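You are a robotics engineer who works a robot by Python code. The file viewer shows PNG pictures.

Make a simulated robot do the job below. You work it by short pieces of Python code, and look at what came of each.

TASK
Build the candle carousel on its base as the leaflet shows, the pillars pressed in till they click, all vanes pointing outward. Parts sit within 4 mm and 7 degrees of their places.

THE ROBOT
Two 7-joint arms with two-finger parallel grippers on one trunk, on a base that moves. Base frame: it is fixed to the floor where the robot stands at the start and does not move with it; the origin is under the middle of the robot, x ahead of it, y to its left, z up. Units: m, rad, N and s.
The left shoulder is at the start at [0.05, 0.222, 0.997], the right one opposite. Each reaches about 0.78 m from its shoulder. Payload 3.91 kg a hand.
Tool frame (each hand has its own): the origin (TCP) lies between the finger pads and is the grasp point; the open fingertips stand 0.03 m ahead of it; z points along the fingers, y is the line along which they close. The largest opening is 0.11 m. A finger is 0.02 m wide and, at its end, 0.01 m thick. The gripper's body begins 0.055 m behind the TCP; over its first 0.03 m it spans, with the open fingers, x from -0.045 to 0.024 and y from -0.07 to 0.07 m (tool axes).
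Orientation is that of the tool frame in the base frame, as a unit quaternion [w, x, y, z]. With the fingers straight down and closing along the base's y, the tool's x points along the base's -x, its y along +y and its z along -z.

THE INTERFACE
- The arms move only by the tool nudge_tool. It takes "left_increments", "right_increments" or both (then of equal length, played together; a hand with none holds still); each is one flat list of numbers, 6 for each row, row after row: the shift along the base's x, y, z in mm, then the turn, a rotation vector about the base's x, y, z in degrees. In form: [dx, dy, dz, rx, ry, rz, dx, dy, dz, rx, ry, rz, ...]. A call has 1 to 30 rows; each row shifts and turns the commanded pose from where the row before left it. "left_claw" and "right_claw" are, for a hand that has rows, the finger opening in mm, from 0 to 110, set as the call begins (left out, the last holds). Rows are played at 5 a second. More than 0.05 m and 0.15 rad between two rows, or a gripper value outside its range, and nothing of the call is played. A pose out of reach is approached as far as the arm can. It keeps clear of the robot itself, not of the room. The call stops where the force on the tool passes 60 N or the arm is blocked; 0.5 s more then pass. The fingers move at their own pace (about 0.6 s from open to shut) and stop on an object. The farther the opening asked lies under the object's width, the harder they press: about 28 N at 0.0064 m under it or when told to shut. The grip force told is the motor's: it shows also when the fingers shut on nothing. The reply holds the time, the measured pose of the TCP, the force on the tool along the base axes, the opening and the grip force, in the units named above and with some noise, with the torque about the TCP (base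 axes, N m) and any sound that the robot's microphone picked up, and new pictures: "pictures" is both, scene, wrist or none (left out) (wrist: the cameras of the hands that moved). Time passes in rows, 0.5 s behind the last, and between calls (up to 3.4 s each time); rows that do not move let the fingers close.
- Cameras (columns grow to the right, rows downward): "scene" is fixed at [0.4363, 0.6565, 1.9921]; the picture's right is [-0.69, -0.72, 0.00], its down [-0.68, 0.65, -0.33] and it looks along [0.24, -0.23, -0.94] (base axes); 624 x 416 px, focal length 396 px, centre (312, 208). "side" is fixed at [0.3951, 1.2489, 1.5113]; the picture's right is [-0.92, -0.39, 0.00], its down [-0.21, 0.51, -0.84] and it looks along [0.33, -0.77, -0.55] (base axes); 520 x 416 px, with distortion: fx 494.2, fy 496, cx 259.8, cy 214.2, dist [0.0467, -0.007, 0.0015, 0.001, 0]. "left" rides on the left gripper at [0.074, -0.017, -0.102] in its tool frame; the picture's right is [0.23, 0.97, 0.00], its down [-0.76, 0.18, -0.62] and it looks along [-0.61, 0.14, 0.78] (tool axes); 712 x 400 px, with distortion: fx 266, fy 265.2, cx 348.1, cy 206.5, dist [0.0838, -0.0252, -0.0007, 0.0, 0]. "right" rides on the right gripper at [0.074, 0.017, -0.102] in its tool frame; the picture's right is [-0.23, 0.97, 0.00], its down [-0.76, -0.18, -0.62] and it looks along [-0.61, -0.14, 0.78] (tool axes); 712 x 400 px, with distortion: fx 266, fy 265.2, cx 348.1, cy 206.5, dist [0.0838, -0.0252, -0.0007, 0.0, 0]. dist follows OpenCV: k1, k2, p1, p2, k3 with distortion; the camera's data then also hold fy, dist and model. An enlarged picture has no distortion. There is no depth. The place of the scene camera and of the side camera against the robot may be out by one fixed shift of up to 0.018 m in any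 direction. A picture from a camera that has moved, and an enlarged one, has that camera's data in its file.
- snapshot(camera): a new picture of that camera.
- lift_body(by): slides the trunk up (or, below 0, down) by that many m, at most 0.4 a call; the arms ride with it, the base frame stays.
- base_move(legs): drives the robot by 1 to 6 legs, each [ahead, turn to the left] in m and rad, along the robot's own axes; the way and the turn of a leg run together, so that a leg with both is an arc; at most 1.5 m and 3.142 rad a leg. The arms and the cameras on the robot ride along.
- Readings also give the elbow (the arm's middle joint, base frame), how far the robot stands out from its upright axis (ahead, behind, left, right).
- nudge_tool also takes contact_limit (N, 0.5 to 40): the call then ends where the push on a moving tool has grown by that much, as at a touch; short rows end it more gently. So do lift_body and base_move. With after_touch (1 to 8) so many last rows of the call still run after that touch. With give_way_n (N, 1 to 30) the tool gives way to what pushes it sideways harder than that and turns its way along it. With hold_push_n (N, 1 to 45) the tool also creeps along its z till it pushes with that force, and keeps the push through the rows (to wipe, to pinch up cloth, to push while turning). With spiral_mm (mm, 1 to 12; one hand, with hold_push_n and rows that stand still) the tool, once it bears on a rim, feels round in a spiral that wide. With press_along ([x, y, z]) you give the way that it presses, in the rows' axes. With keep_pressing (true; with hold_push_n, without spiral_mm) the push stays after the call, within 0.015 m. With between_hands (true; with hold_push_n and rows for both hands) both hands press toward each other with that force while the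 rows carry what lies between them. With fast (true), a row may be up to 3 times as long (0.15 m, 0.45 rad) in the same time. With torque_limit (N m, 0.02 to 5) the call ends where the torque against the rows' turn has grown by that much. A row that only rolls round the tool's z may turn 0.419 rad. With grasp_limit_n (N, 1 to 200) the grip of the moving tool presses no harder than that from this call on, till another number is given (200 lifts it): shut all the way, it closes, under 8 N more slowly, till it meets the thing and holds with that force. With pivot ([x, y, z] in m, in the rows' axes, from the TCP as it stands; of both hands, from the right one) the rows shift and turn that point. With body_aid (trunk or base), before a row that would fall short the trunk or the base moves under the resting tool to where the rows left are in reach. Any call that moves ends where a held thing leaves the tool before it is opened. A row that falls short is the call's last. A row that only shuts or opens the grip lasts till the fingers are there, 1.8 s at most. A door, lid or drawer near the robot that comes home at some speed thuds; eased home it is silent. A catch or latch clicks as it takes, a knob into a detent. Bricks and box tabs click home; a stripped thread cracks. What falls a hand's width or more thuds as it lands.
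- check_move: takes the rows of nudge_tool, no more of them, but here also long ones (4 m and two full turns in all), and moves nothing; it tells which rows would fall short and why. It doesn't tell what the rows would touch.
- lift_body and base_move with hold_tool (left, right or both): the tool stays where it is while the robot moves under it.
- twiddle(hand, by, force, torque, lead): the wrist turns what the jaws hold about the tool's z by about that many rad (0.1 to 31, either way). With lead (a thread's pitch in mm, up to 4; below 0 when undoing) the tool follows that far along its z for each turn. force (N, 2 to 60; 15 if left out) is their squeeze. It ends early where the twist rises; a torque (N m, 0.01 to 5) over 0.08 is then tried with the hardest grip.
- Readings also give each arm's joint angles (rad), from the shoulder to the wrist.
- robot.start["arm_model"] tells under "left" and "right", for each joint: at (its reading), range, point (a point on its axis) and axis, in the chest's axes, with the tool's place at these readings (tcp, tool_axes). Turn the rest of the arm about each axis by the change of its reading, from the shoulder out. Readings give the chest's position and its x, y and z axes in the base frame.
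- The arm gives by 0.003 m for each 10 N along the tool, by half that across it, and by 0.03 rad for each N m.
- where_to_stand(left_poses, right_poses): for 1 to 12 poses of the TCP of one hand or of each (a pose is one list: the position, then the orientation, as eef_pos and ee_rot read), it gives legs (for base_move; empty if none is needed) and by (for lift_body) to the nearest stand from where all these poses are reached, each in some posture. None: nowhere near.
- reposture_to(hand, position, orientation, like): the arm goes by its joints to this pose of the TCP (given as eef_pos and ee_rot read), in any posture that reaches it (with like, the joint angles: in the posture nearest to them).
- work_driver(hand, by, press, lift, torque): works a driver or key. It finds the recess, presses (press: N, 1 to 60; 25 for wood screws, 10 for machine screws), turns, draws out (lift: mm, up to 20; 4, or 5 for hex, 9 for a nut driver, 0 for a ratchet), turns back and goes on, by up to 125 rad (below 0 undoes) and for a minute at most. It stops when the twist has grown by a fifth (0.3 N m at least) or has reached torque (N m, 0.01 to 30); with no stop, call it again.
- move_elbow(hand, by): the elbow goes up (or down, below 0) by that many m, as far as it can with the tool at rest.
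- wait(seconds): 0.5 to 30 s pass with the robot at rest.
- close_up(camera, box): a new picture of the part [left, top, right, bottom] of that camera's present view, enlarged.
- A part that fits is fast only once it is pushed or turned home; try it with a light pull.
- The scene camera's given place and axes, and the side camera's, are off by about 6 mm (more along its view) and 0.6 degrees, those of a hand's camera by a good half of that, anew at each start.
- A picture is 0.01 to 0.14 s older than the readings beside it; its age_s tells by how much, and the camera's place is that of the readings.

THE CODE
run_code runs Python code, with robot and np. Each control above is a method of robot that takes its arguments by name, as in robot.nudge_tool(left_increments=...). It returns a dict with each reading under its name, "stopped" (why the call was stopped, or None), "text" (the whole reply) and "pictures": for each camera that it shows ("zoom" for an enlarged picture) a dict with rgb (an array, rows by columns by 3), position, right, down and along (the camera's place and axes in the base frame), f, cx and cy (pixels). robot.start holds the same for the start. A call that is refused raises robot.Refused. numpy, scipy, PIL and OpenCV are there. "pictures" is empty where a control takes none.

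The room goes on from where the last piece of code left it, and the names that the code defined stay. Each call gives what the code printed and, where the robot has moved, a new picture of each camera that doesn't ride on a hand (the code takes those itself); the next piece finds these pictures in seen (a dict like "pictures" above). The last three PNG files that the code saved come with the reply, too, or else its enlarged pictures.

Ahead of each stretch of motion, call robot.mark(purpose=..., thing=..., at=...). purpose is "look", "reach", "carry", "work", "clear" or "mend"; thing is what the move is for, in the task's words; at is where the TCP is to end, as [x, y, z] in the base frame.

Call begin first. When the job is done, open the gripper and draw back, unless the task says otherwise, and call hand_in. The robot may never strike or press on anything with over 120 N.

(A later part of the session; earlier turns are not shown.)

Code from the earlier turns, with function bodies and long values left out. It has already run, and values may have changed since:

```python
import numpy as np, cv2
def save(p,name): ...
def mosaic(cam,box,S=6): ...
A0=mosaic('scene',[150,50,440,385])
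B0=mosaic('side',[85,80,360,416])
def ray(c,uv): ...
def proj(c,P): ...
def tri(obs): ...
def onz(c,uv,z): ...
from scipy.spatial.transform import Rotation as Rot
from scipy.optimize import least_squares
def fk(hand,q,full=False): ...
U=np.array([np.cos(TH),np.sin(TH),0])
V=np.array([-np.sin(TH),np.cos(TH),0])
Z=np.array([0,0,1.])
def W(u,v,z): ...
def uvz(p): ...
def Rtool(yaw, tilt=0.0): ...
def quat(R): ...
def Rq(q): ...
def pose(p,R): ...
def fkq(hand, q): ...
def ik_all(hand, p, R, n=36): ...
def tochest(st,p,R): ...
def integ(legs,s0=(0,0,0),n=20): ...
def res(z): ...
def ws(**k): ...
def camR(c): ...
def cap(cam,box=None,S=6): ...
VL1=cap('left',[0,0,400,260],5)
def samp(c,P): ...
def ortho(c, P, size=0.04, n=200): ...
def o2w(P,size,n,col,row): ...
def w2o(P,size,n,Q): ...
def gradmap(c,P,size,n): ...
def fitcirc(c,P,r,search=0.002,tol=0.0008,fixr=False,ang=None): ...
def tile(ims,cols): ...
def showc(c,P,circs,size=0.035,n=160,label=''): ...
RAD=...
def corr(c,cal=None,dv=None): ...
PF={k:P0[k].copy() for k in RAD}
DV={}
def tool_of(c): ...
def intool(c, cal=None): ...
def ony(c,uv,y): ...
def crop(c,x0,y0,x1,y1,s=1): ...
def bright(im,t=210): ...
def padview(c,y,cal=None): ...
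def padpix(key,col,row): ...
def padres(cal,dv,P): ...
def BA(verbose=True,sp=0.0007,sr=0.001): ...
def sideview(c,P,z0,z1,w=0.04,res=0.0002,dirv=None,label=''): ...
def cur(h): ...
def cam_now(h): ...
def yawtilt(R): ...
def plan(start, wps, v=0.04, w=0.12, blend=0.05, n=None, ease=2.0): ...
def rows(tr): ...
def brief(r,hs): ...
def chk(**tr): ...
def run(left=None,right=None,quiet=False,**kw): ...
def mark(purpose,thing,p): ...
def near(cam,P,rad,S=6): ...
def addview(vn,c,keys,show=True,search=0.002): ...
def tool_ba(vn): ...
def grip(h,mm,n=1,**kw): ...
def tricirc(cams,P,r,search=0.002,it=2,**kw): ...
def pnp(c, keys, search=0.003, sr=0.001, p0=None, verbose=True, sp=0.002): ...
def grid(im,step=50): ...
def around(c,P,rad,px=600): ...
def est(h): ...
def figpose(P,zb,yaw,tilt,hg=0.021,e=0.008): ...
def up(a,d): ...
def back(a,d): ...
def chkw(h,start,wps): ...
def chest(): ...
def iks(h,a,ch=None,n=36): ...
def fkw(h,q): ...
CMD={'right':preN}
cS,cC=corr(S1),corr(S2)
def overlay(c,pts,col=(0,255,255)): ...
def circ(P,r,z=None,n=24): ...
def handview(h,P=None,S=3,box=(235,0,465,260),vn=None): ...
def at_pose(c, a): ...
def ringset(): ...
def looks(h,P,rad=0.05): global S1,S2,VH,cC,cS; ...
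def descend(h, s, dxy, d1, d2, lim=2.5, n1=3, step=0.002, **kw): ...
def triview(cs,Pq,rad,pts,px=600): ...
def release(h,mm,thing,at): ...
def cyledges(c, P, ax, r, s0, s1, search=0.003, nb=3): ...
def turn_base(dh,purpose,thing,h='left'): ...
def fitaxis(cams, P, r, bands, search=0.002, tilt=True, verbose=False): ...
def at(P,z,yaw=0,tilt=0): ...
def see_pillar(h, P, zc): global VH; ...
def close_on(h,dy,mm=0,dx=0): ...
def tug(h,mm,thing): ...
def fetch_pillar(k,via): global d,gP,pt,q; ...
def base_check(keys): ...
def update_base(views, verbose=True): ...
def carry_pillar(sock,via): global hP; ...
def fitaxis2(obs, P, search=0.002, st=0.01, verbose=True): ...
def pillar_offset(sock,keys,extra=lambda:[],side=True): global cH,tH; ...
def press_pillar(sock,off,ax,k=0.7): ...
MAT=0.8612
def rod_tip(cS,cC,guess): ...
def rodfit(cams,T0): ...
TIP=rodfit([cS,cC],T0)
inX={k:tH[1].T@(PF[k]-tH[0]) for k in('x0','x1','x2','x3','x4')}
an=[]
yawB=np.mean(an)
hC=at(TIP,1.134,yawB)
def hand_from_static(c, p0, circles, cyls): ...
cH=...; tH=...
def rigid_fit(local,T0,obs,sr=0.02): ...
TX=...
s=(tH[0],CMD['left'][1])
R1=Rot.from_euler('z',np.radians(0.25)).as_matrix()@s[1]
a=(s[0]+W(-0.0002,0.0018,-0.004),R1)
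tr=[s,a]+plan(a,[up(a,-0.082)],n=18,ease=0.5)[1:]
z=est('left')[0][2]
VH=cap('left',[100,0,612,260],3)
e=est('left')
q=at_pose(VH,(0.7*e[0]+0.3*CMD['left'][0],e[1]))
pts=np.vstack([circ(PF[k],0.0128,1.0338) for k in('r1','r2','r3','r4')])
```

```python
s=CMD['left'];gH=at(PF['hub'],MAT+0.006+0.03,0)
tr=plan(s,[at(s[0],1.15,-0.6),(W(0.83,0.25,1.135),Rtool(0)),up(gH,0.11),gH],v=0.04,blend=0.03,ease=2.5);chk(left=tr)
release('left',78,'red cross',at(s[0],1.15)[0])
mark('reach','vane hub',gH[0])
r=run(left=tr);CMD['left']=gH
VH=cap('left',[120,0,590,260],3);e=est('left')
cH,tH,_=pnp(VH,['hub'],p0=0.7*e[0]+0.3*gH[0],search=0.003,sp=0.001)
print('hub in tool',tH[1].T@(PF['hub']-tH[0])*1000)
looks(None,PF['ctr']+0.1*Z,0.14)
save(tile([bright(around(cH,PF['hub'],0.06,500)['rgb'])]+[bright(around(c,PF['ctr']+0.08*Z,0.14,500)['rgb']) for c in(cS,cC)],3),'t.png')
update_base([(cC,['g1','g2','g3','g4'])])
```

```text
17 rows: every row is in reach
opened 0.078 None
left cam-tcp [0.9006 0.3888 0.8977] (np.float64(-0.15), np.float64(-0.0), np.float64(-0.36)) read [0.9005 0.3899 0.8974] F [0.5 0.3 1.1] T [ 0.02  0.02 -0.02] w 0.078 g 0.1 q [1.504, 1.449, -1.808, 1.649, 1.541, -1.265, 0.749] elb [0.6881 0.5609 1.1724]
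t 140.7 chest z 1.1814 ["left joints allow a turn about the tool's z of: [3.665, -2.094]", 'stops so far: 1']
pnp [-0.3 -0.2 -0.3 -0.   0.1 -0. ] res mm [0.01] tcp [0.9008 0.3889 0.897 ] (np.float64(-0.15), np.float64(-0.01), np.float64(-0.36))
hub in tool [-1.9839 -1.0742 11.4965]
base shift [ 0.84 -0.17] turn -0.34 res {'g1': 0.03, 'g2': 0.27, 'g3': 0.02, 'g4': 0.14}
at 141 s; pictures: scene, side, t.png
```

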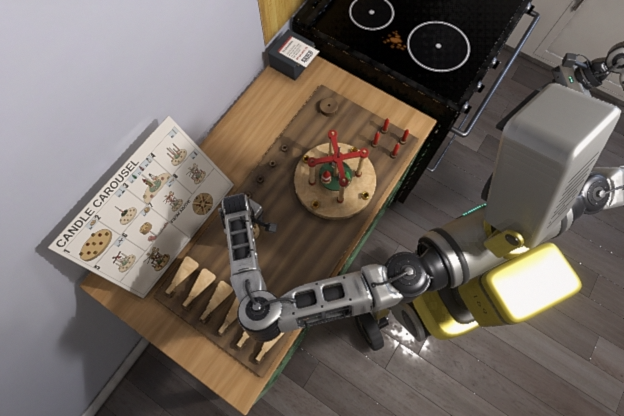

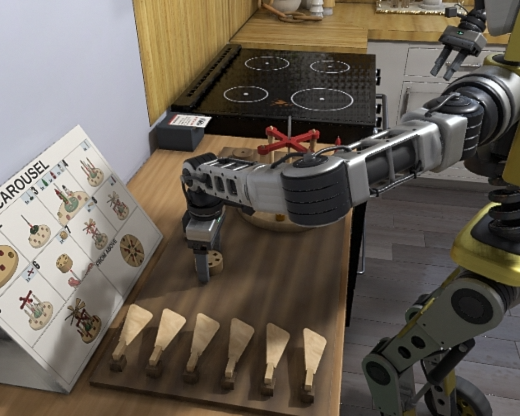

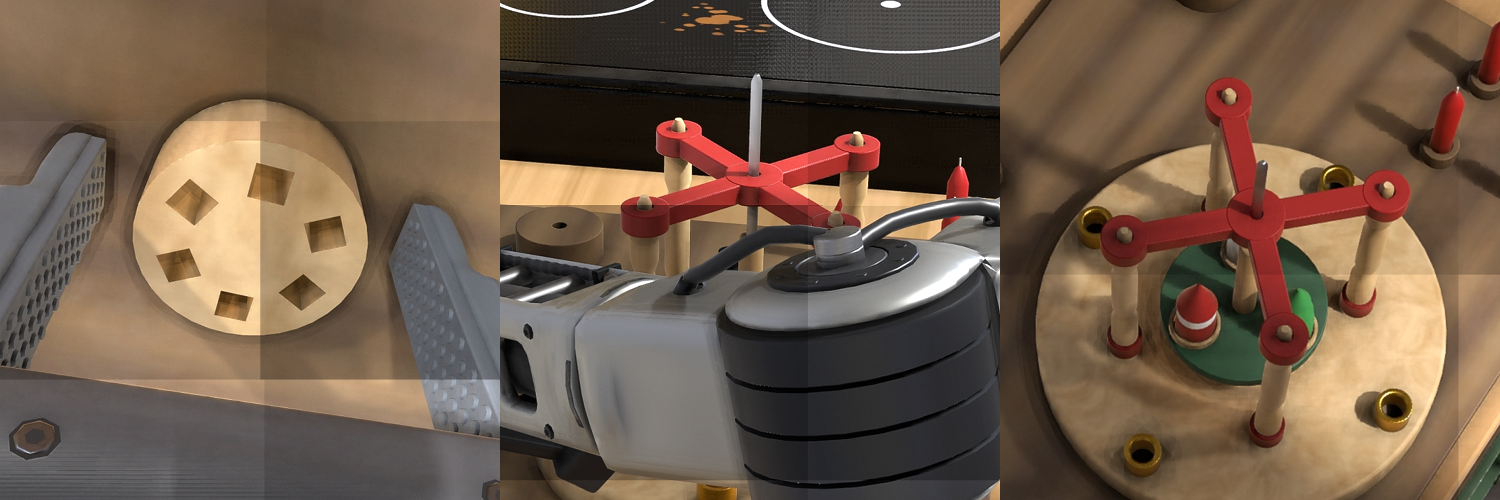

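```python
from scipy.optimize import minimize
def hubpts(P,th,Rh=0.0185,a=0.0086,holes=range(6),n=7):
    o=[];nn=[]
    for k in holes:
        t=np.radians(th+60*k);er=np.cos(t)*U+np.sin(t)*V;et=np.cross(Z,er);c=P+Rh*er
        for e1,e2 in((er,et),(-er,et),(et,er),(-et,er)):
            for s in np.linspace(-0.38,0.38,n): o.append(c+e1*a/2+e2*a*s);nn.append(e1)
    return np.array(o),np.array(nn)
HR,HA=0.0185,0.0086
def fithub(c,P,th,holes=range(6),free=False,search=0.003,dth=4,rim=True):
    P=np.array(P,float);size=0.075;n=625;gx,gy=gradmap(c,P,size,n)
    def score(x,blur=None):
        Q=P+x[0]*1e-3*U+x[1]*1e-3*V;pts,nn=hubpts(Q,th+x[2],x[3]*1e-3 if free else HR,x[4]*1e-3 if free else HA,holes)
        if rim:
            t=np.linspace(0,2*np.pi,60,endpoint=False);e=np.outer(np.cos(t),U)+np.outer(np.sin(t),V);pts=np.vstack([pts,Q+0.028*e]);nn=np.vstack([nn,e])
        uv=w2o(P,size,n,pts).astype(np.float32);A,B=(gx,gy) if blur is None else blur
        a_=cv2.remap(A,uv[None,:,0],uv[None,:,1],cv2.INTER_LINEAR)[0];b_=cv2.remap(B,uv[None,:,0],uv[None,:,1],cv2.INTER_LINEAR)[0]
        g=(-(nn@V))[:,None]*a_+(-(nn@U))[:,None]*b_
        return -np.sqrt(np.linalg.norm(g,axis=1)+1e-4).mean()
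    bl=(cv2.GaussianBlur(gx,(0,0),2),cv2.GaussianBlur(gy,(0,0),2));S=search*1000
    ex=[HR*1000,HA*1000] if free else []
    best=min(((score([a,b,t]+ex,bl),[a,b,t]+ex) for a in np.arange(-S,S+.1,0.5) for b in np.arange(-S,S+.1,0.5) for t in np.arange(-dth,dth+.1,1.5)),key=lambda z:z[0])[1]
    x0=np.array(best,float);x=minimize(score,x0,method='Nelder-Mead',options=dict(initial_simplex=np.vstack([x0,x0+0.3*np.eye(len(x0))]),xatol=0.01,fatol=1e-6)).x
    return P+x[0]*1e-3*U+x[1]*1e-3*V,th+x[2],x[3:]
Q,thH,ex=fithub(cH,PF['hub'],-2.5,free=True,search=0.001,dth=1.5);print(uvz(Q-PF['hub'])*1000,thH,ex);HR,HA=ex*1e-3
TIP=rodfit([cS,cC],TIP);print('tip',uvz(TIP),uvz(TIP-PF['ctr'])*1000)
dh=tH[1].T@(PF['hub']-tH[0]);CMD['left']=(tH[0],CMD['left'][1])
r=close_on('left',dh[1],mm=45,dx=dh[0])
s=CMD['left'];yawH=(yawB-30)-thH;print(yawH)
inH=np.array([0,0,dh[2]]);hH=at(TIP,1.0895+0.012+0.024+dh[2],yawH)
tr=plan(s,[up(s,0.09),(W(0.87,0.29,1.10),Rtool(yawH/3)),(W(0.80,0.17,1.155),Rtool(yawH)),up(hH,0.012),hH],v=0.035,blend=0.04,ease=2.5);chk(left=tr)
assert 0.052<r['left_grip_width']<0.058
mark('carry','vane hub',hH[0])
r=run(left=tr);CMD['left']=hH
VH=cap('left',[100,0,612,260],3);looks(None,TIP,0.07)
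e=est('left');q=at_pose(VH,(0.7*e[0]+0.3*hH[0],e[1]))
HT=hH[0]-dh[2]*Z
pts=np.vstack([circ(PF[k],0.0128,1.0338) for k in('r1','r2','r3','r4')]+[TIP[None],circ(HT,0.028),circ(HT-0.024*Z,0.028)])
triview((cS,cC,q),TIP-0.005*Z,0.085,pts,550)
```

```text
[0.0324 0.0265 0.    ] -2.682674193605979 [18.3055  8.5267]
-0.05 3.15 | -0.05 3.15 | -0.05 2.8 | -0.08 2.87 | tip [0.7787 0.1124 1.0893] [ -0.3305   0.3782 183.5406]
left cam-tcp [0.9035 0.3877 0.8974] (np.float64(-0.21), np.float64(0.11), np.float64(-0.34)) read [0.9023 0.3869 0.8971] F [-0.   0.4 -0.7] T [ 0.02 -0.02  0.02] w 0.0548 g 26.0 q [1.504, 1.442, -1.806, 1.641, 1.543, -1.265, 0.747] elb [0.6866 0.5614 1.1727]
t 141.4 chest z 1.1814 ["left joints allow a turn about the tool's z of: [3.665, -2.094]", 'stops so far: 1']
-28.120633455862606
16 rows: every row is in reach
left cam-tcp [0.7804 0.1115 1.1375] (np.float64(-28.11), np.float64(-0.23), np.float64(-0.08)) read [0.7799 0.1126 1.1366] F [ 0.7  0.5 -0.4] T [ 0.02 -0.06  0.03] w 0.0548 g 26.7 q [1.89, 0.757, -1.494, 1.773, 1.868, -1.81, 1.119] elb [0.7733 0.3916 1.2554]
t 145.0 chest z 1.1803 ["left joints allow a turn about the tool's z of: [4.014, -1.92]", 'stops so far: 1']
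at 145 s; pictures: scene, side, t.png
```

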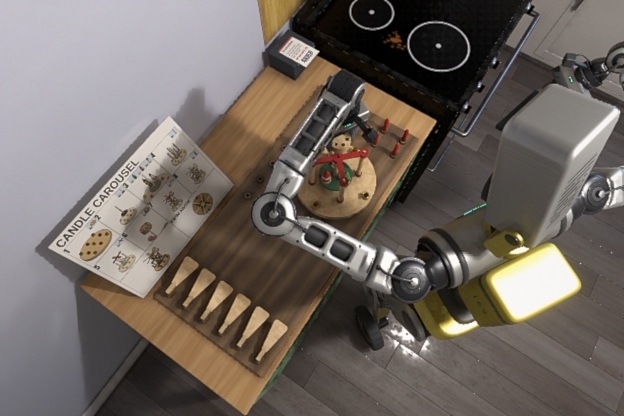

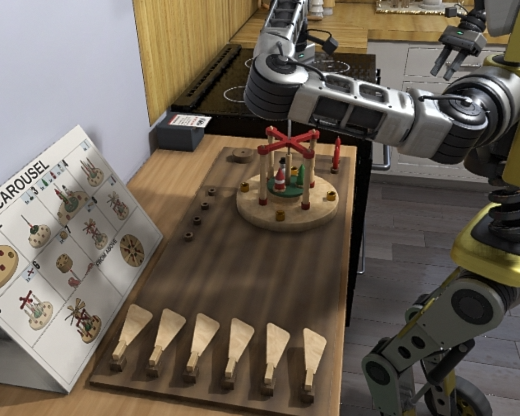

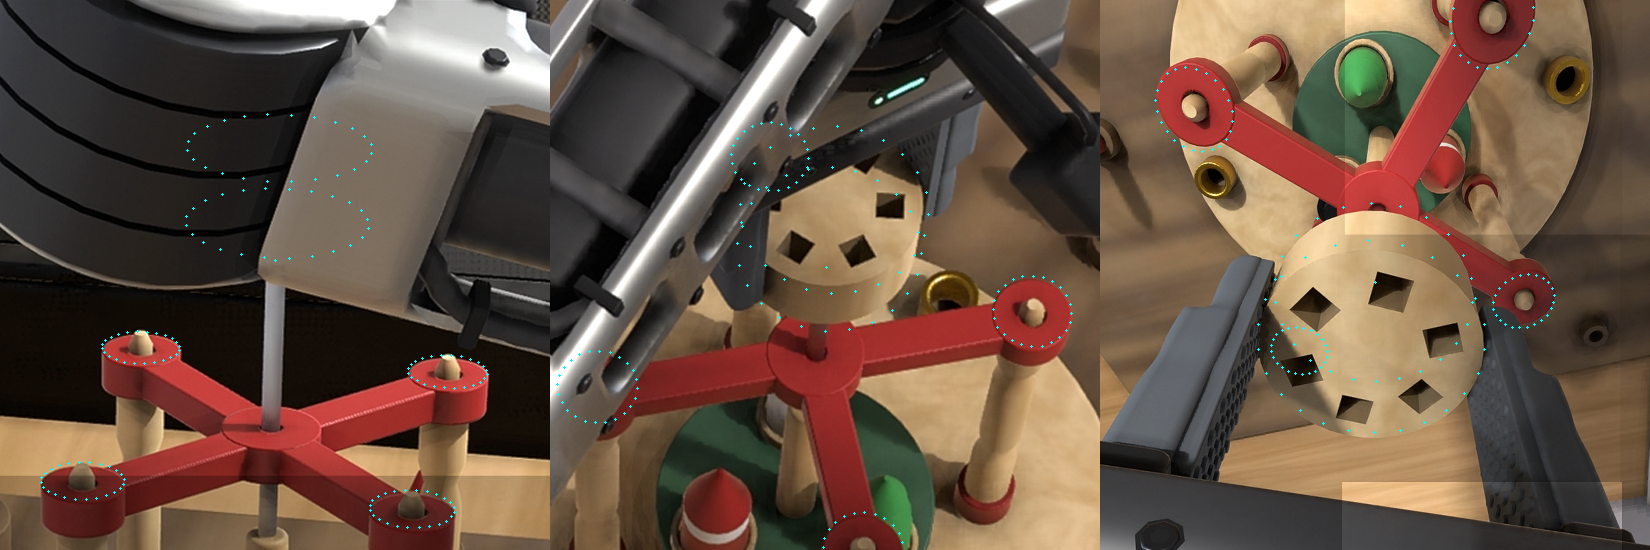

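```python
for k in('1','2','3','4'): PF['b'+k]=np.array([*PF['r'+k][:2],1.0336]);RAD['b'+k]=0.0128
for k in('b2',):
    Q,e_=tricirc([cS,cC],PF[k],RAD[k]);print(k,uvz(Q-PF[k])*1000,e_)
for k in('b1','b2','b3','b4'):
    Q,r_,e_=fitcirc(cS,PF[k],RAD[k]);print(k,'side',np.round(uvz(Q-PF[k])*1000,2),round(r_*1000,2))
e=est('left');cH,tH,_=pnp(VH,['b2','b3','b4','g1','g3'],p0=0.7*e[0]+0.3*hH[0],search=0.003)
HT=tH[0]+tH[1]@inH
Q1,t1,_=fithub(cH,HT,yawB-30);Q2,t2,_=fithub(cC,HT,yawB-30,holes=[2,3,4],rim=False)
print('hand',uvz(Q1-TIP)*1000,t1,'scene',uvz(Q2-TIP)*1000,t2,'tool',uvz(HT-TIP)*1000)
Q,e_=tri([(cH,proj(cH,Q1)),(cC,proj(cC,Q2))]);print(uvz(Q-TIP)*1000,e_)
triview((cC,cH),HT,0.04,np.vstack([hubpts(Q1,t1,HR,HA)[0],circ(Q1,0.028)]),450)
```

```text
b2 [-0.3534  0.9547 -0.2801] [0.05 0.05]
b1 side [-0.48  1.42  0.  ] 13.0
b2 side [-0.43  1.55  0.  ] 13.05
b3 side [-0.22  1.71  0.  ] 12.86
b4 side [-0.16  2.26  0.  ] 12.75
pnp [ 2.1 -0.6  0.7  0.1  4.3  2.2] res mm [0.21 0.06 0.64 0.65 2.15] tcp [0.7811 0.1115 1.1375] (np.float64(-27.98), np.float64(-0.47), np.float64(-0.14))
hand [ 3.3052 -1.4278 36.6864] -30.637109634024608 scene [ 2.6586 -0.9582 36.6864] -30.713932274431958 tool [ 2.3135 -0.8697 36.6864]
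[ 2.7742 -1.0722 37.0821] [np.float64(0.0003327156565425274), np.float64(0.0003327156565423985)]
at 145 s; pictures: t.png
```

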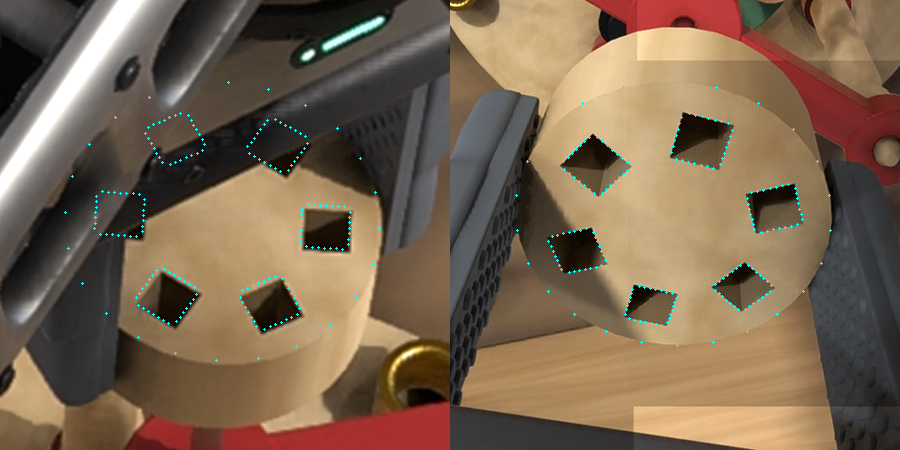

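```python
def fit_cross(cS,cC,ks,kc):
    loc={k:PF['r'+k[1]]-PF['ctr']+0.006*Z for k in('b1','b2','b3','b4')}
    for k in loc: loc[k][2]=0
    loc['b0']=np.zeros(3)
    T=rigid_fit(loc,(np.array([*PF['ctr'][:2],1.0332])+0.0007*V,np.eye(3)),[(cS,k,0.0157 if k=='b0' else 0.0128) for k in ks]+[(cC,k,0.0157 if k=='b0' else 0.0128) for k in kc],sr=0.004)
    for k in loc: PF[k]=T[0]+T[1]@loc[k]
    RAD['b0']=0.0157;print('cross centre',uvz(PF['b0']),uvz(PF['b0']-PF['ctr'])*1000)
fit_cross(cS,cC,['b0','b1','b2','b3','b4'],['b0','b2','b3'])
cH,tH,_=pnp(VH,['b2','b3','b4'],p0=0.7*e[0]+0.3*hH[0],search=0.003)
HT=tH[0]+tH[1]@inH
Q1,t1,_=fithub(cH,HT,yawB-30);Q2,t2,_=fithub(cC,HT,yawB-30,holes=[2,3,4],rim=False)
print('hand',uvz(Q1-TIP)*1000,t1,'scene',uvz(Q2-TIP)*1000,t2,'tool',uvz(HT-TIP)*1000)
Q,e_=tri([(cH,proj(cH,Q1)),(cC,proj(cC,Q2))]);print(uvz(Q-TIP)*1000,e_)
print(uvz(rodfit([cS,cC],np.array([*TIP[:2],1.070]))-TIP)*1000)
```

```text
side b0 15.86 | side b1 13.01 | side b2 13.09 | side b3 12.81 | side b4 12.77 | scene b0 15.54 | scene b2 12.92 | scene b3 12.82 | 
res [0.42 0.02 0.07 0.26 0.27 0.1  0.08 0.23] [-0.3  0.  -0.2 -4.1 -1.3 -1.8]
cross centre [0.7788 0.1128 1.033 ] [ -0.2554   0.7573 127.3003]
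pnp [ 0.8  0.2  0.7  0.  -0.1  0.1] res mm [0.01 0.02 0.01] tcp [0.7804 0.1123 1.1378] (np.float64(-28.1), np.float64(-0.23), np.float64(-0.07))
hand [ 2.6706 -0.6674 37.0051] -30.764098686278597 scene [ 2.5981 -0.7889 37.0051] -30.685665502536768 tool [ 1.6709 -0.1031 37.0051]
[ 2.5172 -0.6281 37.2729] [np.float64(2.4525305214542652e-05), np.float64(2.4525305214519545e-05)]
0.07 3.17 | 0.1 3.2 | -1.25 3.0 | -0.05 2.85 | [ -0.3644   2.3059 -19.2784]
at 145 s; pictures: none, as the robot has not moved
```

```python
s=(tH[0],CMD['left'][1]);mark('carry','vane hub',s[0]+W(-0.0025,0.0007,-0.03))
r=descend('left',s,W(-0.0025,0.00065,0),0.011,0.040,lim=4,step=0.003)
print('went',(s[0][2]-CMD['left'][0][2])*1000)
VH=cap('left',[100,0,612,260],3);looks(None,TIP,0.07)
e=est('left');cH,tH,_=pnp(VH,['b2','b3'],p0=0.7*e[0]+0.3*CMD['left'][0],search=0.003)
HT=tH[0]+tH[1]@inH
Q1,t1,_=fithub(cH,HT,yawB-30);Q2,t2,_=fithub(cC,HT,yawB-30,holes=[2,3,4],rim=False)
Q,e_=tri([(cH,proj(cH,Q1)),(cC,proj(cC,Q2))]);print('hub top - tip',uvz(Q-TIP)*1000,e_,t1,t2)
triview((cS,cC,cH),TIP-0.01*Z,0.06,None,450)
```

```text
left cam-tcp [0.7766 0.1122 1.11  ] (np.float64(-28.16), np.float64(-0.21), np.float64(0.07)) read [0.7774 0.1108 1.1101] F [-0.3 -0.4  0.9] T [0.   0.02 0.03] w 0.0548 g 26.4 q [1.836, 0.777, -1.51, 1.827, 1.824, -1.761, 1.136] elb [0.7753 0.394  1.2421]
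t 147.6 chest z 1.1802 ["left joints allow a turn about the tool's z of: [4.189, -1.92]", 'stops so far: 1', "stopped in row 10 (left hand): the force on the tool changed by as much as was asked; the commanded pose now lies on the row's line, as far along as the tool got"]
went 27.93502479884036
pnp [ 0.1  0.2  0.5 -0.  -0.   0.2] res mm [0.05 0.05] tcp [0.7772 0.1124 1.1103] (np.float64(-28.14), np.float64(-0.21), np.float64(0.07))
hub top - tip [-0.5619 -0.5538  9.6621] [np.float64(3.0389361887993964e-05), np.float64(3.0389361888133612e-05)] -30.85141059842297 -30.78987572380169
at 148 s; pictures: scene, side, t.png
```

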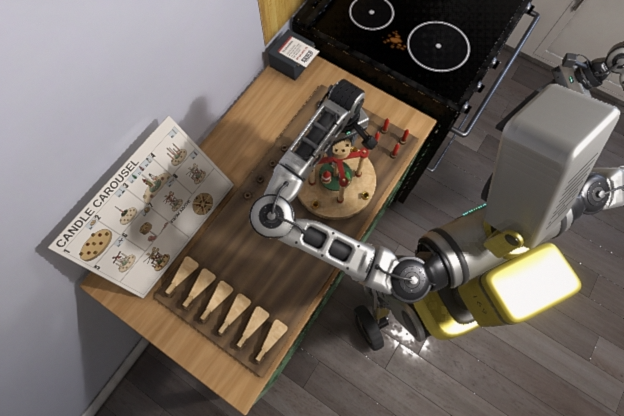

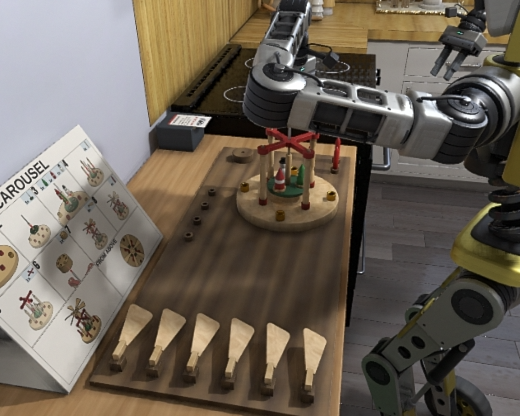

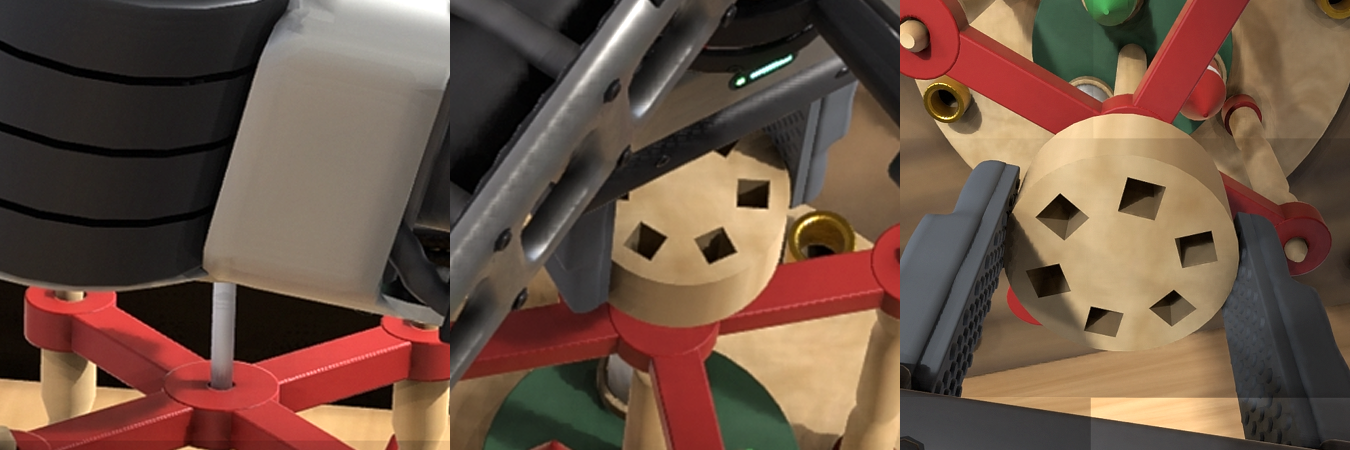

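```python
s=CMD['left'];mark('work','vane hub',s[0]-0.0025*Z)
r=robot.nudge_tool(left_increments=[0,0,-1.25,0,0,0]*2+[0.0]*12);brief(r,['left']);CMD['left']=up(s,-0.0025)
VH=cap('left',[100,0,612,260],3);looks(None,TIP,0.07)
e=est('left');cH,tH,_=pnp(VH,['b2','b3'],p0=e[0],search=0.003)
HT=tH[0]+tH[1]@inH
Q1,t1,_=fithub(cH,HT,yawB-30);Q2,t2,_=fithub(cC,HT,yawB-30,holes=[2,3,4],rim=False)
Q,e_=tri([(cH,proj(cH,Q1)),(cC,proj(cC,Q2))]);print('hub top - tip',uvz(Q-TIP)*1000,e_,t1,t2);HUB=Q.copy();thH=t1
# the six vanes' roots from the first pictures
cA,cB=corr(A0),corr(B0);cL=corr(VL1,None,DV['L1'])
ims=[]
for i in range(6):
    P=W(0.9825-0.0623*i,0.645,0.8915)
    ims.append(np.vstack([grid(bright(ortho(c,P,0.05,250)),50) for c in(cA,cL)]))
save(tile(ims,6),'t.png')
```

```text
left cam-tcp [0.7763 0.1119 1.11  ] (np.float64(-28.19), np.float64(-0.1), np.float64(0.03)) read [0.7771 0.1106 1.11  ] F [-0.1 -0.2  3.5] T [-0.01  0.02  0.  ] w 0.0548 g 26.2 q [1.836, 0.777, -1.508, 1.827, 1.824, -1.759, 1.138] elb [0.7753 0.394  1.2421]
t 148.4 chest z 1.1803 ["left joints allow a turn about the tool's z of: [4.189, -1.92]", 'stops so far: 1']
pnp [ 0.4  0.6  0.3 -0.  -0.   0.3] res mm [0.05 0.05] tcp [0.7769 0.1121 1.1103] (np.float64(-28.18), np.float64(-0.1), np.float64(0.03))
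hub top - tip [-0.7906 -0.844   9.6275] [np.float64(6.102215802857029e-06), np.float64(6.102215802675325e-06)] -30.864884707068793 -30.785248849306704
at 148 s; pictures: scene, side, t.png
```

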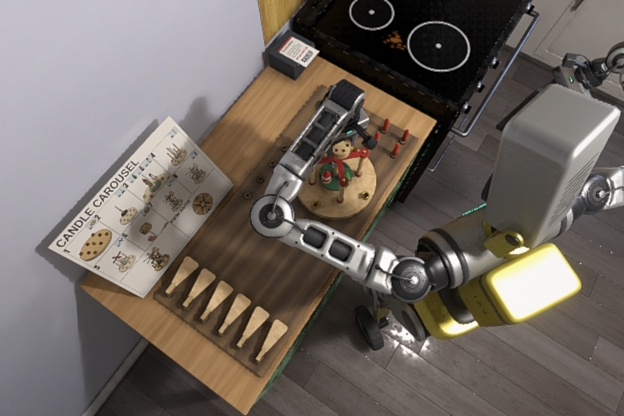

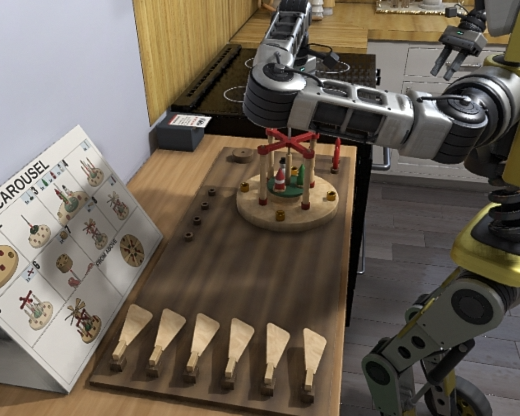

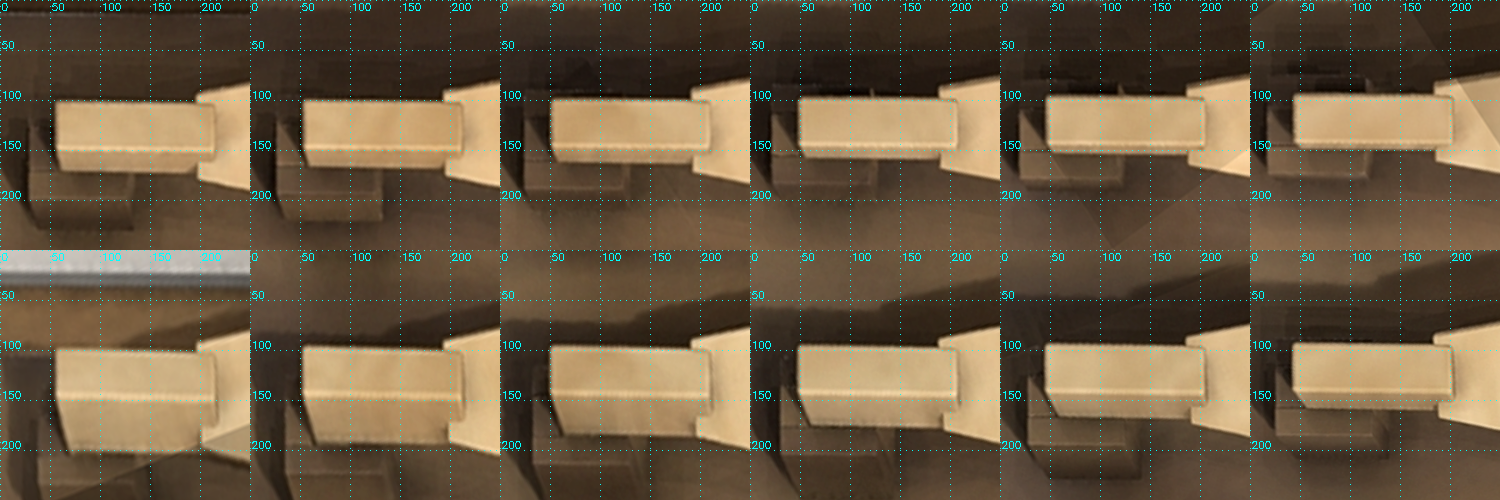

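```python
VY=-90.43;RT=0.892
VIN=[W(0.9823-0.06206*i,0.6589+0.00046*i,RT) for i in range(6)]
def dirv(yaw): return np.cos(np.radians(yaw))*U+np.sin(np.radians(yaw))*V
def vgrip(Pin,yaw,tilt=0,along=0.0162,depth=0.0074):
    # Pin: middle of the root's top at its inner end; returns the tool pose whose fingertip middle lies 'along' out and 'depth' down
    R=Rtool(yaw,tilt);return Pin+along*dirv(yaw)-depth*Z-0.03*R[:,2],R
s=CMD['left']
for i,tl in((0,0),(0,-10),(0,-14),(1,0),(3,0),(5,0)):
    g=vgrip(VIN[i],VY,tl)
    print(i,tl,end=' ');chkw('left',s,[up(s,0.07),(W(0.84,0.4,1.12),Rtool(-70,tl/2)),up(g,0.06),g,up(g,0.06),(W(0.84,0.4,1.15),Rtool(-90,tl)),(W(0.778,0.082,1.19),Rtool(-90,tl)),(W(0.778,0.082,1.13),Rtool(-90,tl))])
g=vgrip(VIN[1],VY)
for yw in(-150.8,-210.8,-30.8,29.2,89.2,-270.8):
    P=HUB+0.03*dirv(yw)
    print(yw,end=' ');chkw('left',s,[up(s,0.07),(W(0.84,0.4,1.12),Rtool(-70)),up(g,0.06),(W(0.84,0.4,1.15),Rtool((-90+yw)/2)),at(P,1.19,yw),at(P,1.13,yw)])
```

```text
0 0 left left hand would fall short: row 6 (row 6: joint 6 at its end (1 is at the shoulder); short by 0.055 m and 0.0 rad; another posture of the arm reaches the last pose; with body_aid the robot looks for a place from which the rows are in reach)
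0 -10 left left hand would fall short: row 3, 6, 7, 8 (row 3: joint 1, 3, 6 at its end (1 is at the shoulder); short by 0.28 m and 0.332 rad; another posture of the arm reaches the last pose; with body_aid the robot looks for a place from which the rows are in reach)
0 -14 left left hand would fall short: row 6 (row 6: joint 3, 6 at its end (1 is at the shoulder); short by 0.105 m and 0.0 rad; another posture of the arm reaches the last pose; with body_aid the robot looks for a place from which the rows are in reach)
1 0 left every row is in reach
3 0 left every row is in reach
5 0 left every row is in reach
-150.8 left every row is in reach
-210.8 left every row is in reach
-30.8 left every row is in reach
29.2 left every row is in reach
89.2 left every row is in reach
-270.8 left left hand would fall short: row 5, 6 (row 5: joint 1, 7 at its end (1 is at the shoulder); short by 0.028 m and 0.175 rad; another posture of the arm reaches the last pose; with body_aid the robot looks for a place from which the rows are in reach)
at 148 s; pictures: scene, side
```

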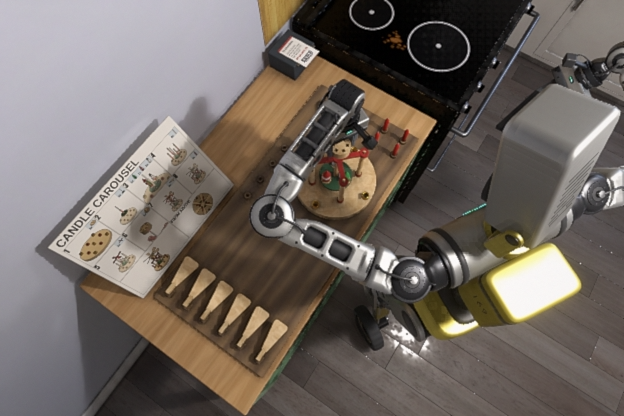

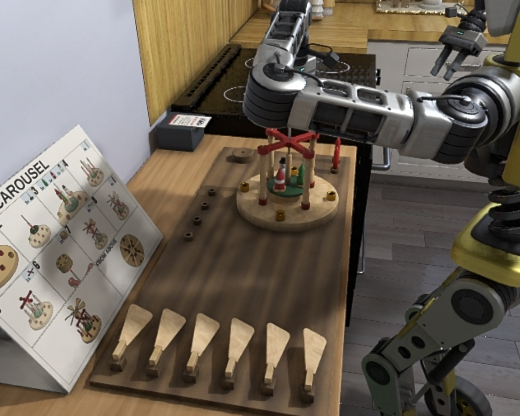

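```python
def vplace(yaw,tilt=0,hub=None,dz=0):
    hub=HUB if hub is None else hub
    return vgrip(hub+(HR-0.005)*dirv(yaw)+(0.010+dz)*Z,yaw,tilt,along=0.0162 if tilt==0 else 0.0145)
def vfetch_path(s,yaw0,g,tl=0):
    dy=VY-yaw0
    return [up(s,0.062),(W(0.80,0.27,s[0][2]+0.055),Rtool(yaw0+dy*0.35,tl*0.3)),(0.5*(W(0.80,0.27,1.0)+up(g,0.1)[0])+0.02*Z,Rtool(yaw0+dy*0.8,tl*0.8)),up(g,0.05),g]
def vcarry_path(g,yaw,tl,h):
    dy=yaw-VY;m1=0.5*(g[0]+h[0]);m1[2]=1.05;m2=0.22*g[0]+0.78*h[0];m2[2]=1.185
    return [up(g,0.06),(m1,Rtool(VY+dy*0.5,tl)),(m2,Rtool(VY+dy*0.88,tl)),(np.array([*h[0][:2],1.185]),h[1]),h]
for tl in(-10,-14):
  for yw in(-210.8,-150.8,89.2):
    g=vgrip(VIN[0],VY,tl,along=0.0145);h=vplace(yw,tl,dz=0.025)
    wp=vfetch_path(s,yawH,g,tl)+vcarry_path(g,yw,tl,h)
    print(tl,yw,end=' ');chkw('left',s,wp)
    tr=plan(s,wp,n=30,blend=0.001,ease=0.5);print('   ',robot.check_move(left_increments=rows(tr))['text'][:150])
```

```text
-10 -210.8 left every row is in reach
    every row is in reach
-10 -150.8 left every row is in reach
    every row is in reach
-10 89.2 left every row is in reach
    every row is in reach
-14 -210.8 left every row is in reach
    every row is in reach
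-14 -150.8 left every row is in reach
    every row is in reach
-14 89.2 left every row is in reach
    every row is in reach
at 148 s; pictures: scene, side
```

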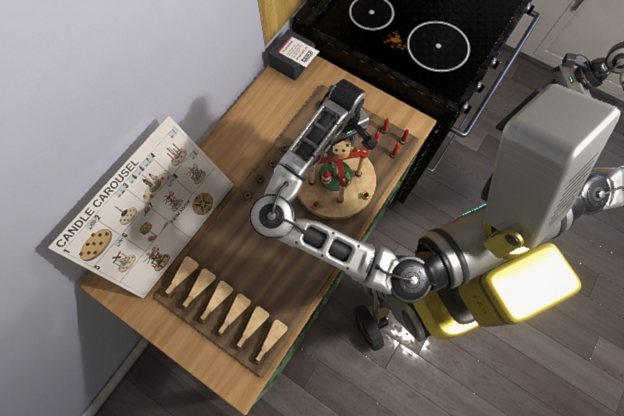

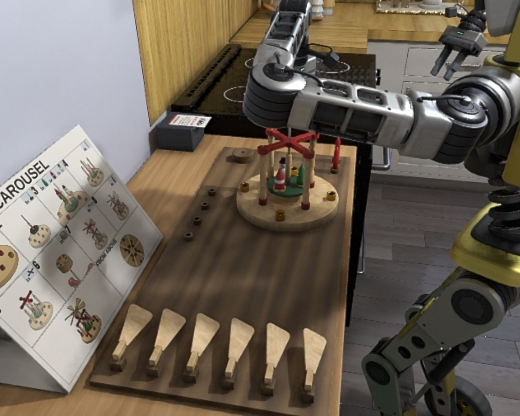

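```python
def fitedges(c,P,ptsfun,size=0.06,search=0.003,dth=2,res=0.0001):
    # ptsfun(Q,dtheta)->(points,normals) in the plane through P
    P=np.array(P,float);n=int(size/res);gx,gy=gradmap(c,P,size,n)
    def score(x,bl=None):
        pts,nn=ptsfun(P+x[0]*1e-3*U+x[1]*1e-3*V,x[2]);uv=w2o(P,size,n,pts).astype(np.float32);A,B=(gx,gy) if bl is None else bl
        a_=cv2.remap(A,uv[None,:,0],uv[None,:,1],cv2.INTER_LINEAR)[0];b_=cv2.remap(B,uv[None,:,0],uv[None,:,1],cv2.INTER_LINEAR)[0]
        return -np.sqrt(np.linalg.norm((-(nn@V))[:,None]*a_+(-(nn@U))[:,None]*b_,axis=1)+1e-4).mean()
    bl=(cv2.GaussianBlur(gx,(0,0),2),cv2.GaussianBlur(gy,(0,0),2));S=search*1000
    best=min(((score([a,b,t],bl),[a,b,t]) for a in np.arange(-S,S+.1,0.4) for b in np.arange(-S,S+.1,0.4) for t in np.arange(-dth,dth+.1,1)),key=lambda z:z[0])[1]
    x0=np.array(best,float);x=minimize(score,x0,method='Nelder-Mead',options=dict(initial_simplex=np.vstack([x0,x0+0.25*np.eye(3)]),xatol=0.01,fatol=1e-6)).x
    return P+x[0]*1e-3*U+x[1]*1e-3*V,x[2]
def rootpts(Q,yaw,L=0.032,w=0.01):
    e=dirv(yaw);t=np.cross(Z,e);o=[];nn=[]
    for s in np.linspace(0.002,L-0.002,15): o+=[Q+s*e+t*w/2,Q+s*e-t*w/2];nn+=[t,t]
    for s in np.linspace(-0.0038,0.0038,10): o+=[Q+s*t,Q+L*e+s*t];nn+=[e,e]
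    return np.array(o),np.array(nn)
def fetch_vane(i,yaw0,tl,op,thing):
    global gV,hV,VH,cH,tH,Pin,yv
    s=CMD['left'];gV=vgrip(VIN[i],VY,tl,along=0.0162 if tl==0 else 0.0145);hV=up(gV,0.02)
    wp=vfetch_path(s,yaw0,gV,tl);wp[-2]=up(gV,0.07);wp[-1]=hV
    tr=plan(s,wp,v=0.04,w=0.135,blend=0.03,ease=2.2);print(len(tr)-1,'rows',robot.check_move(left_increments=rows(plan(s,wp,n=30,blend=0.03,ease=0.5)))['text'])
    release('left',op,thing,wp[0][0])
    mark('reach','vane',hV[0])
    r=run(left=tr);CMD['left']=hV
    VH=cap('left',[235,40,465,240],4);e=est('left');tH=(0.75*e[0]+0.25*hV[0],e[1]);cH=at_pose(VH,tH)
    Pin,dy=fitedges(cH,VIN[i],lambda Q,t:rootpts(Q,VY+t),size=0.08,search=0.0035);yv=VY+dy
    print('root seen off by',np.round(uvz(Pin-VIN[i])*1000,2),round(dy,2))
    looks(None,HUB,0.13)
    a_=around(cH,Pin+0.015*dirv(yv),0.035,480);a_['rgb']=bright(a_['rgb'])
    save(tile([overlay(a_,rootpts(Pin,yv)[0])]+[bright(around(c,HUB-0.01*Z,0.13,480)['rgb']) for c in(cS,cC)],3),'t.png')
fetch_vane(1,yawH,0,72,'vane hub')
```

```text
20 rows every row is in reach
opened 0.0715 None
left cam-tcp [0.9187 0.6437 0.9352] (np.float64(-90.24), np.float64(-0.18), np.float64(-0.18)) read [0.918  0.6431 0.9351] F [ 0.  -0.3 -0.5] T [-0.02 -0.02 -0.01] w 0.0715 g 0.0 q [1.513, 1.651, -1.728, 1.03, 1.682, -1.393, -1.66] elb [0.6383 0.5993 1.1746]
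t 153.8 chest z 1.1783 ["left joints allow a turn about the tool's z of: [1.222, -4.538]", 'stops so far: 1']
root seen off by [-0.65  0.54  0.  ] 0.43
at 154 s; pictures: scene, side, t.png
```

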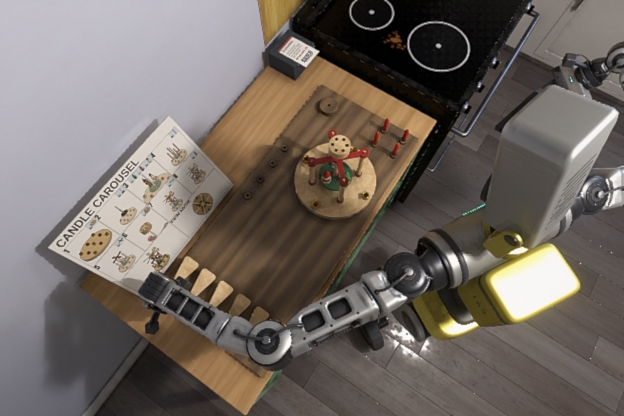

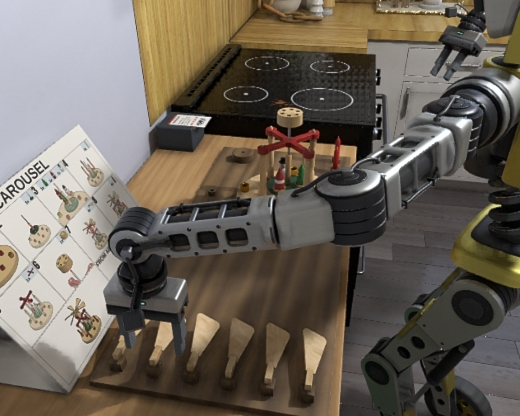

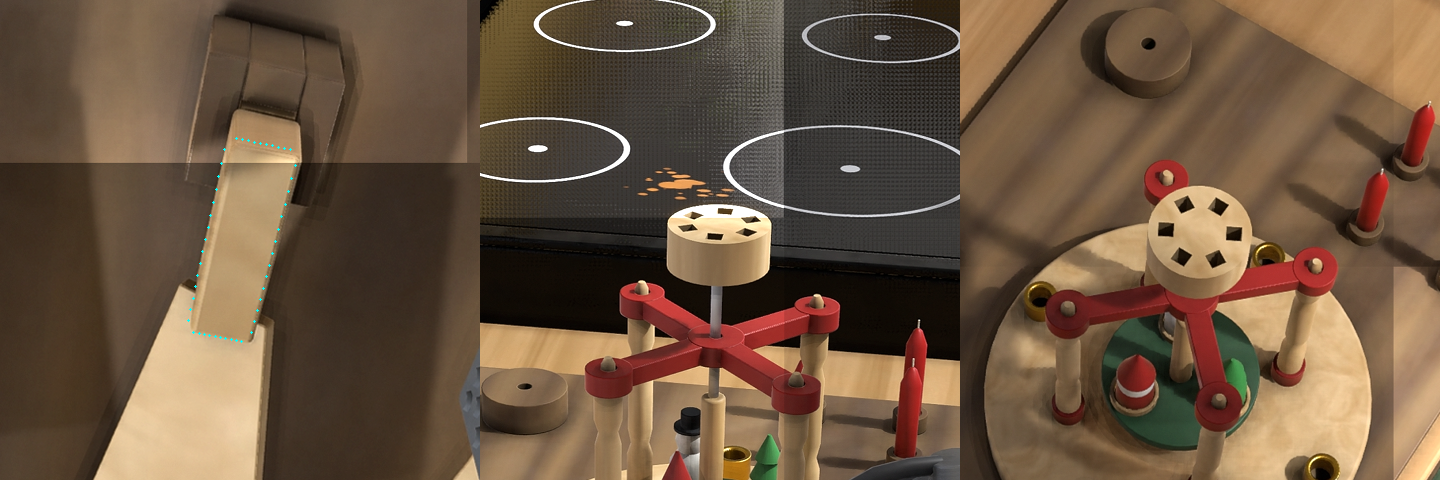

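```python
def measure_hub(holesC=range(6),holesS=range(6),dth=6,rim=True):
    global HUB,thH
    for it in range(2):
        Q1,t1,_=fithub(cC,HUB,thH,holes=holesC,dth=dth if it==0 else 1.5,search=0.002,rim=rim);Q2,t2,_=fithub(cS,HUB,t1,holes=holesS,dth=1.5,search=0.003,rim=rim)
        HUB,e_=tri([(cC,proj(cC,Q1)),(cS,proj(cS,Q2))]);thH=t1
    print('hub',uvz(HUB),round(t1,2),round(t2,2),np.round(np.array(e_)*1000,2))
measure_hub()
def grab_vane(tl):
    global gV,VHg,tG
    gV=vgrip(Pin,(yv+VY)/2,tl,along=0.0162 if tl==0 else 0.0145)
    s=(tH[0],CMD['left'][1]);a=up(gV,0.012)
    mark('reach','vane',gV[0])
    r=run(left=[s,a,up(gV,0.005),up(gV,0.0012),gV],left_claw=24,quiet=True);CMD['left']=gV
    r=close_on('left',0,mm=0)
    VHg=cap('left',[235,40,465,240],4);e=est('left');tG=(0.75*e[0]+0.25*gV[0],e[1])
    return r
r=grab_vane(0)
cG=at_pose(VHg,tG);looks(None,Pin,0.05)
save(tile([bright(around(cG,Pin+0.015*dirv(yv),0.035,560)['rgb']),bright(around(cS,Pin+0.01*dirv(yv),0.035,560)['rgb'])],2),'t.png')
```

```text
hub [0.7787 0.1119 1.0986] -30.68 -31.07 [0.02 0.02]
left cam-tcp [0.9188 0.6433 0.9139] (np.float64(-90.45), np.float64(-0.3), np.float64(-0.06)) read [0.918  0.6431 0.9136] F [1.8 1.  1.3] T [ 0.04 -0.12 -0.03] w 0.0093 g 28.1 q [1.47, 1.628, -1.777, 1.007, 1.74, -1.316, -1.674] elb [0.6444 0.5966 1.1724]
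t 155.7 chest z 1.1783 ["left joints allow a turn about the tool's z of: [1.222, -4.538]", 'stops so far: 1']
at 156 s; pictures: scene, side, t.png
```

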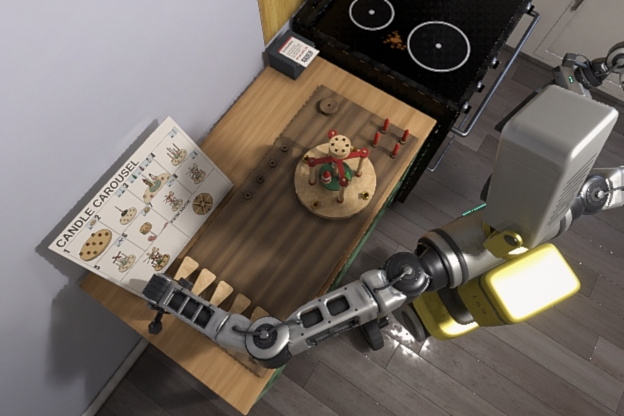

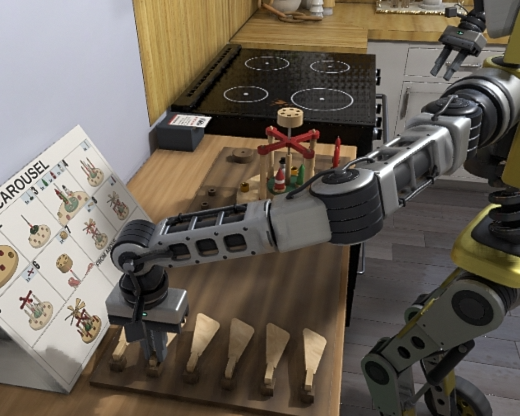

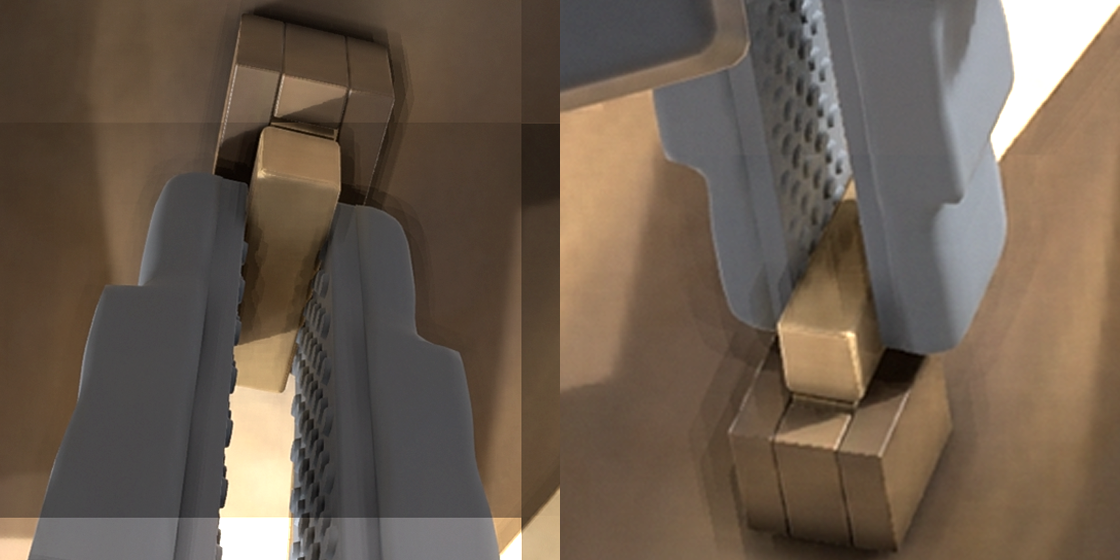

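```python
def carry_vane(yw,tl,dz=0.027,droop=0.0):
    global hQ,VH,cH,tH
    s=CMD['left'];hQ=vplace(yw,tl,dz=dz)
    wp=vcarry_path(s,yw,tl,hQ);s1=up(s,0.024)
    tr=plan(s,[s1],n=3,ease=1)[:-1]+plan(s1,wp,v=0.036,w=0.13,blend=0.03,ease=1.8)
    c=robot.check_move(left_increments=rows(plan(s,wp,n=30,blend=0.03,ease=0.5)))['text'];print(len(tr)-1,'rows',c)
    assert 'every row' in c
    mark('carry','vane',hQ[0])
    r=run(left=tr);CMD['left']=hQ
    VH=cap('left',[170,0,540,240],4);e=est('left');tH=(0.75*e[0]+0.25*hQ[0],e[1]);cH=at_pose(VH,tH)
    looks(None,HUB+0.01*Z,0.06)
ywQ=thH
carry_vane(ywQ,0)
triview((cS,cC,cH),HUB+0.012*Z+0.008*dirv(ywQ),0.045,hubpts(HUB,thH,HR,HA)[0],620)
```

```text
24 rows every row is in reach
left cam-tcp [0.8048 0.0951 1.1562] (np.float64(-30.99), np.float64(-0.35), np.float64(-0.3)) read [0.8055 0.0948 1.156 ] F [ 0.3  0.8 -0.1] T [ 0.    0.   -0.01] w 0.0093 g 28.4 q [2.037, 0.679, -1.665, 1.597, 1.946, -1.758, 0.944] elb [0.7625 0.3755 1.2849]
t 161.0 chest z 1.1784 ["left joints allow a turn about the tool's z of: [4.014, -2.094]", 'stops so far: 1']
at 161 s; pictures: scene, side, t.png
```

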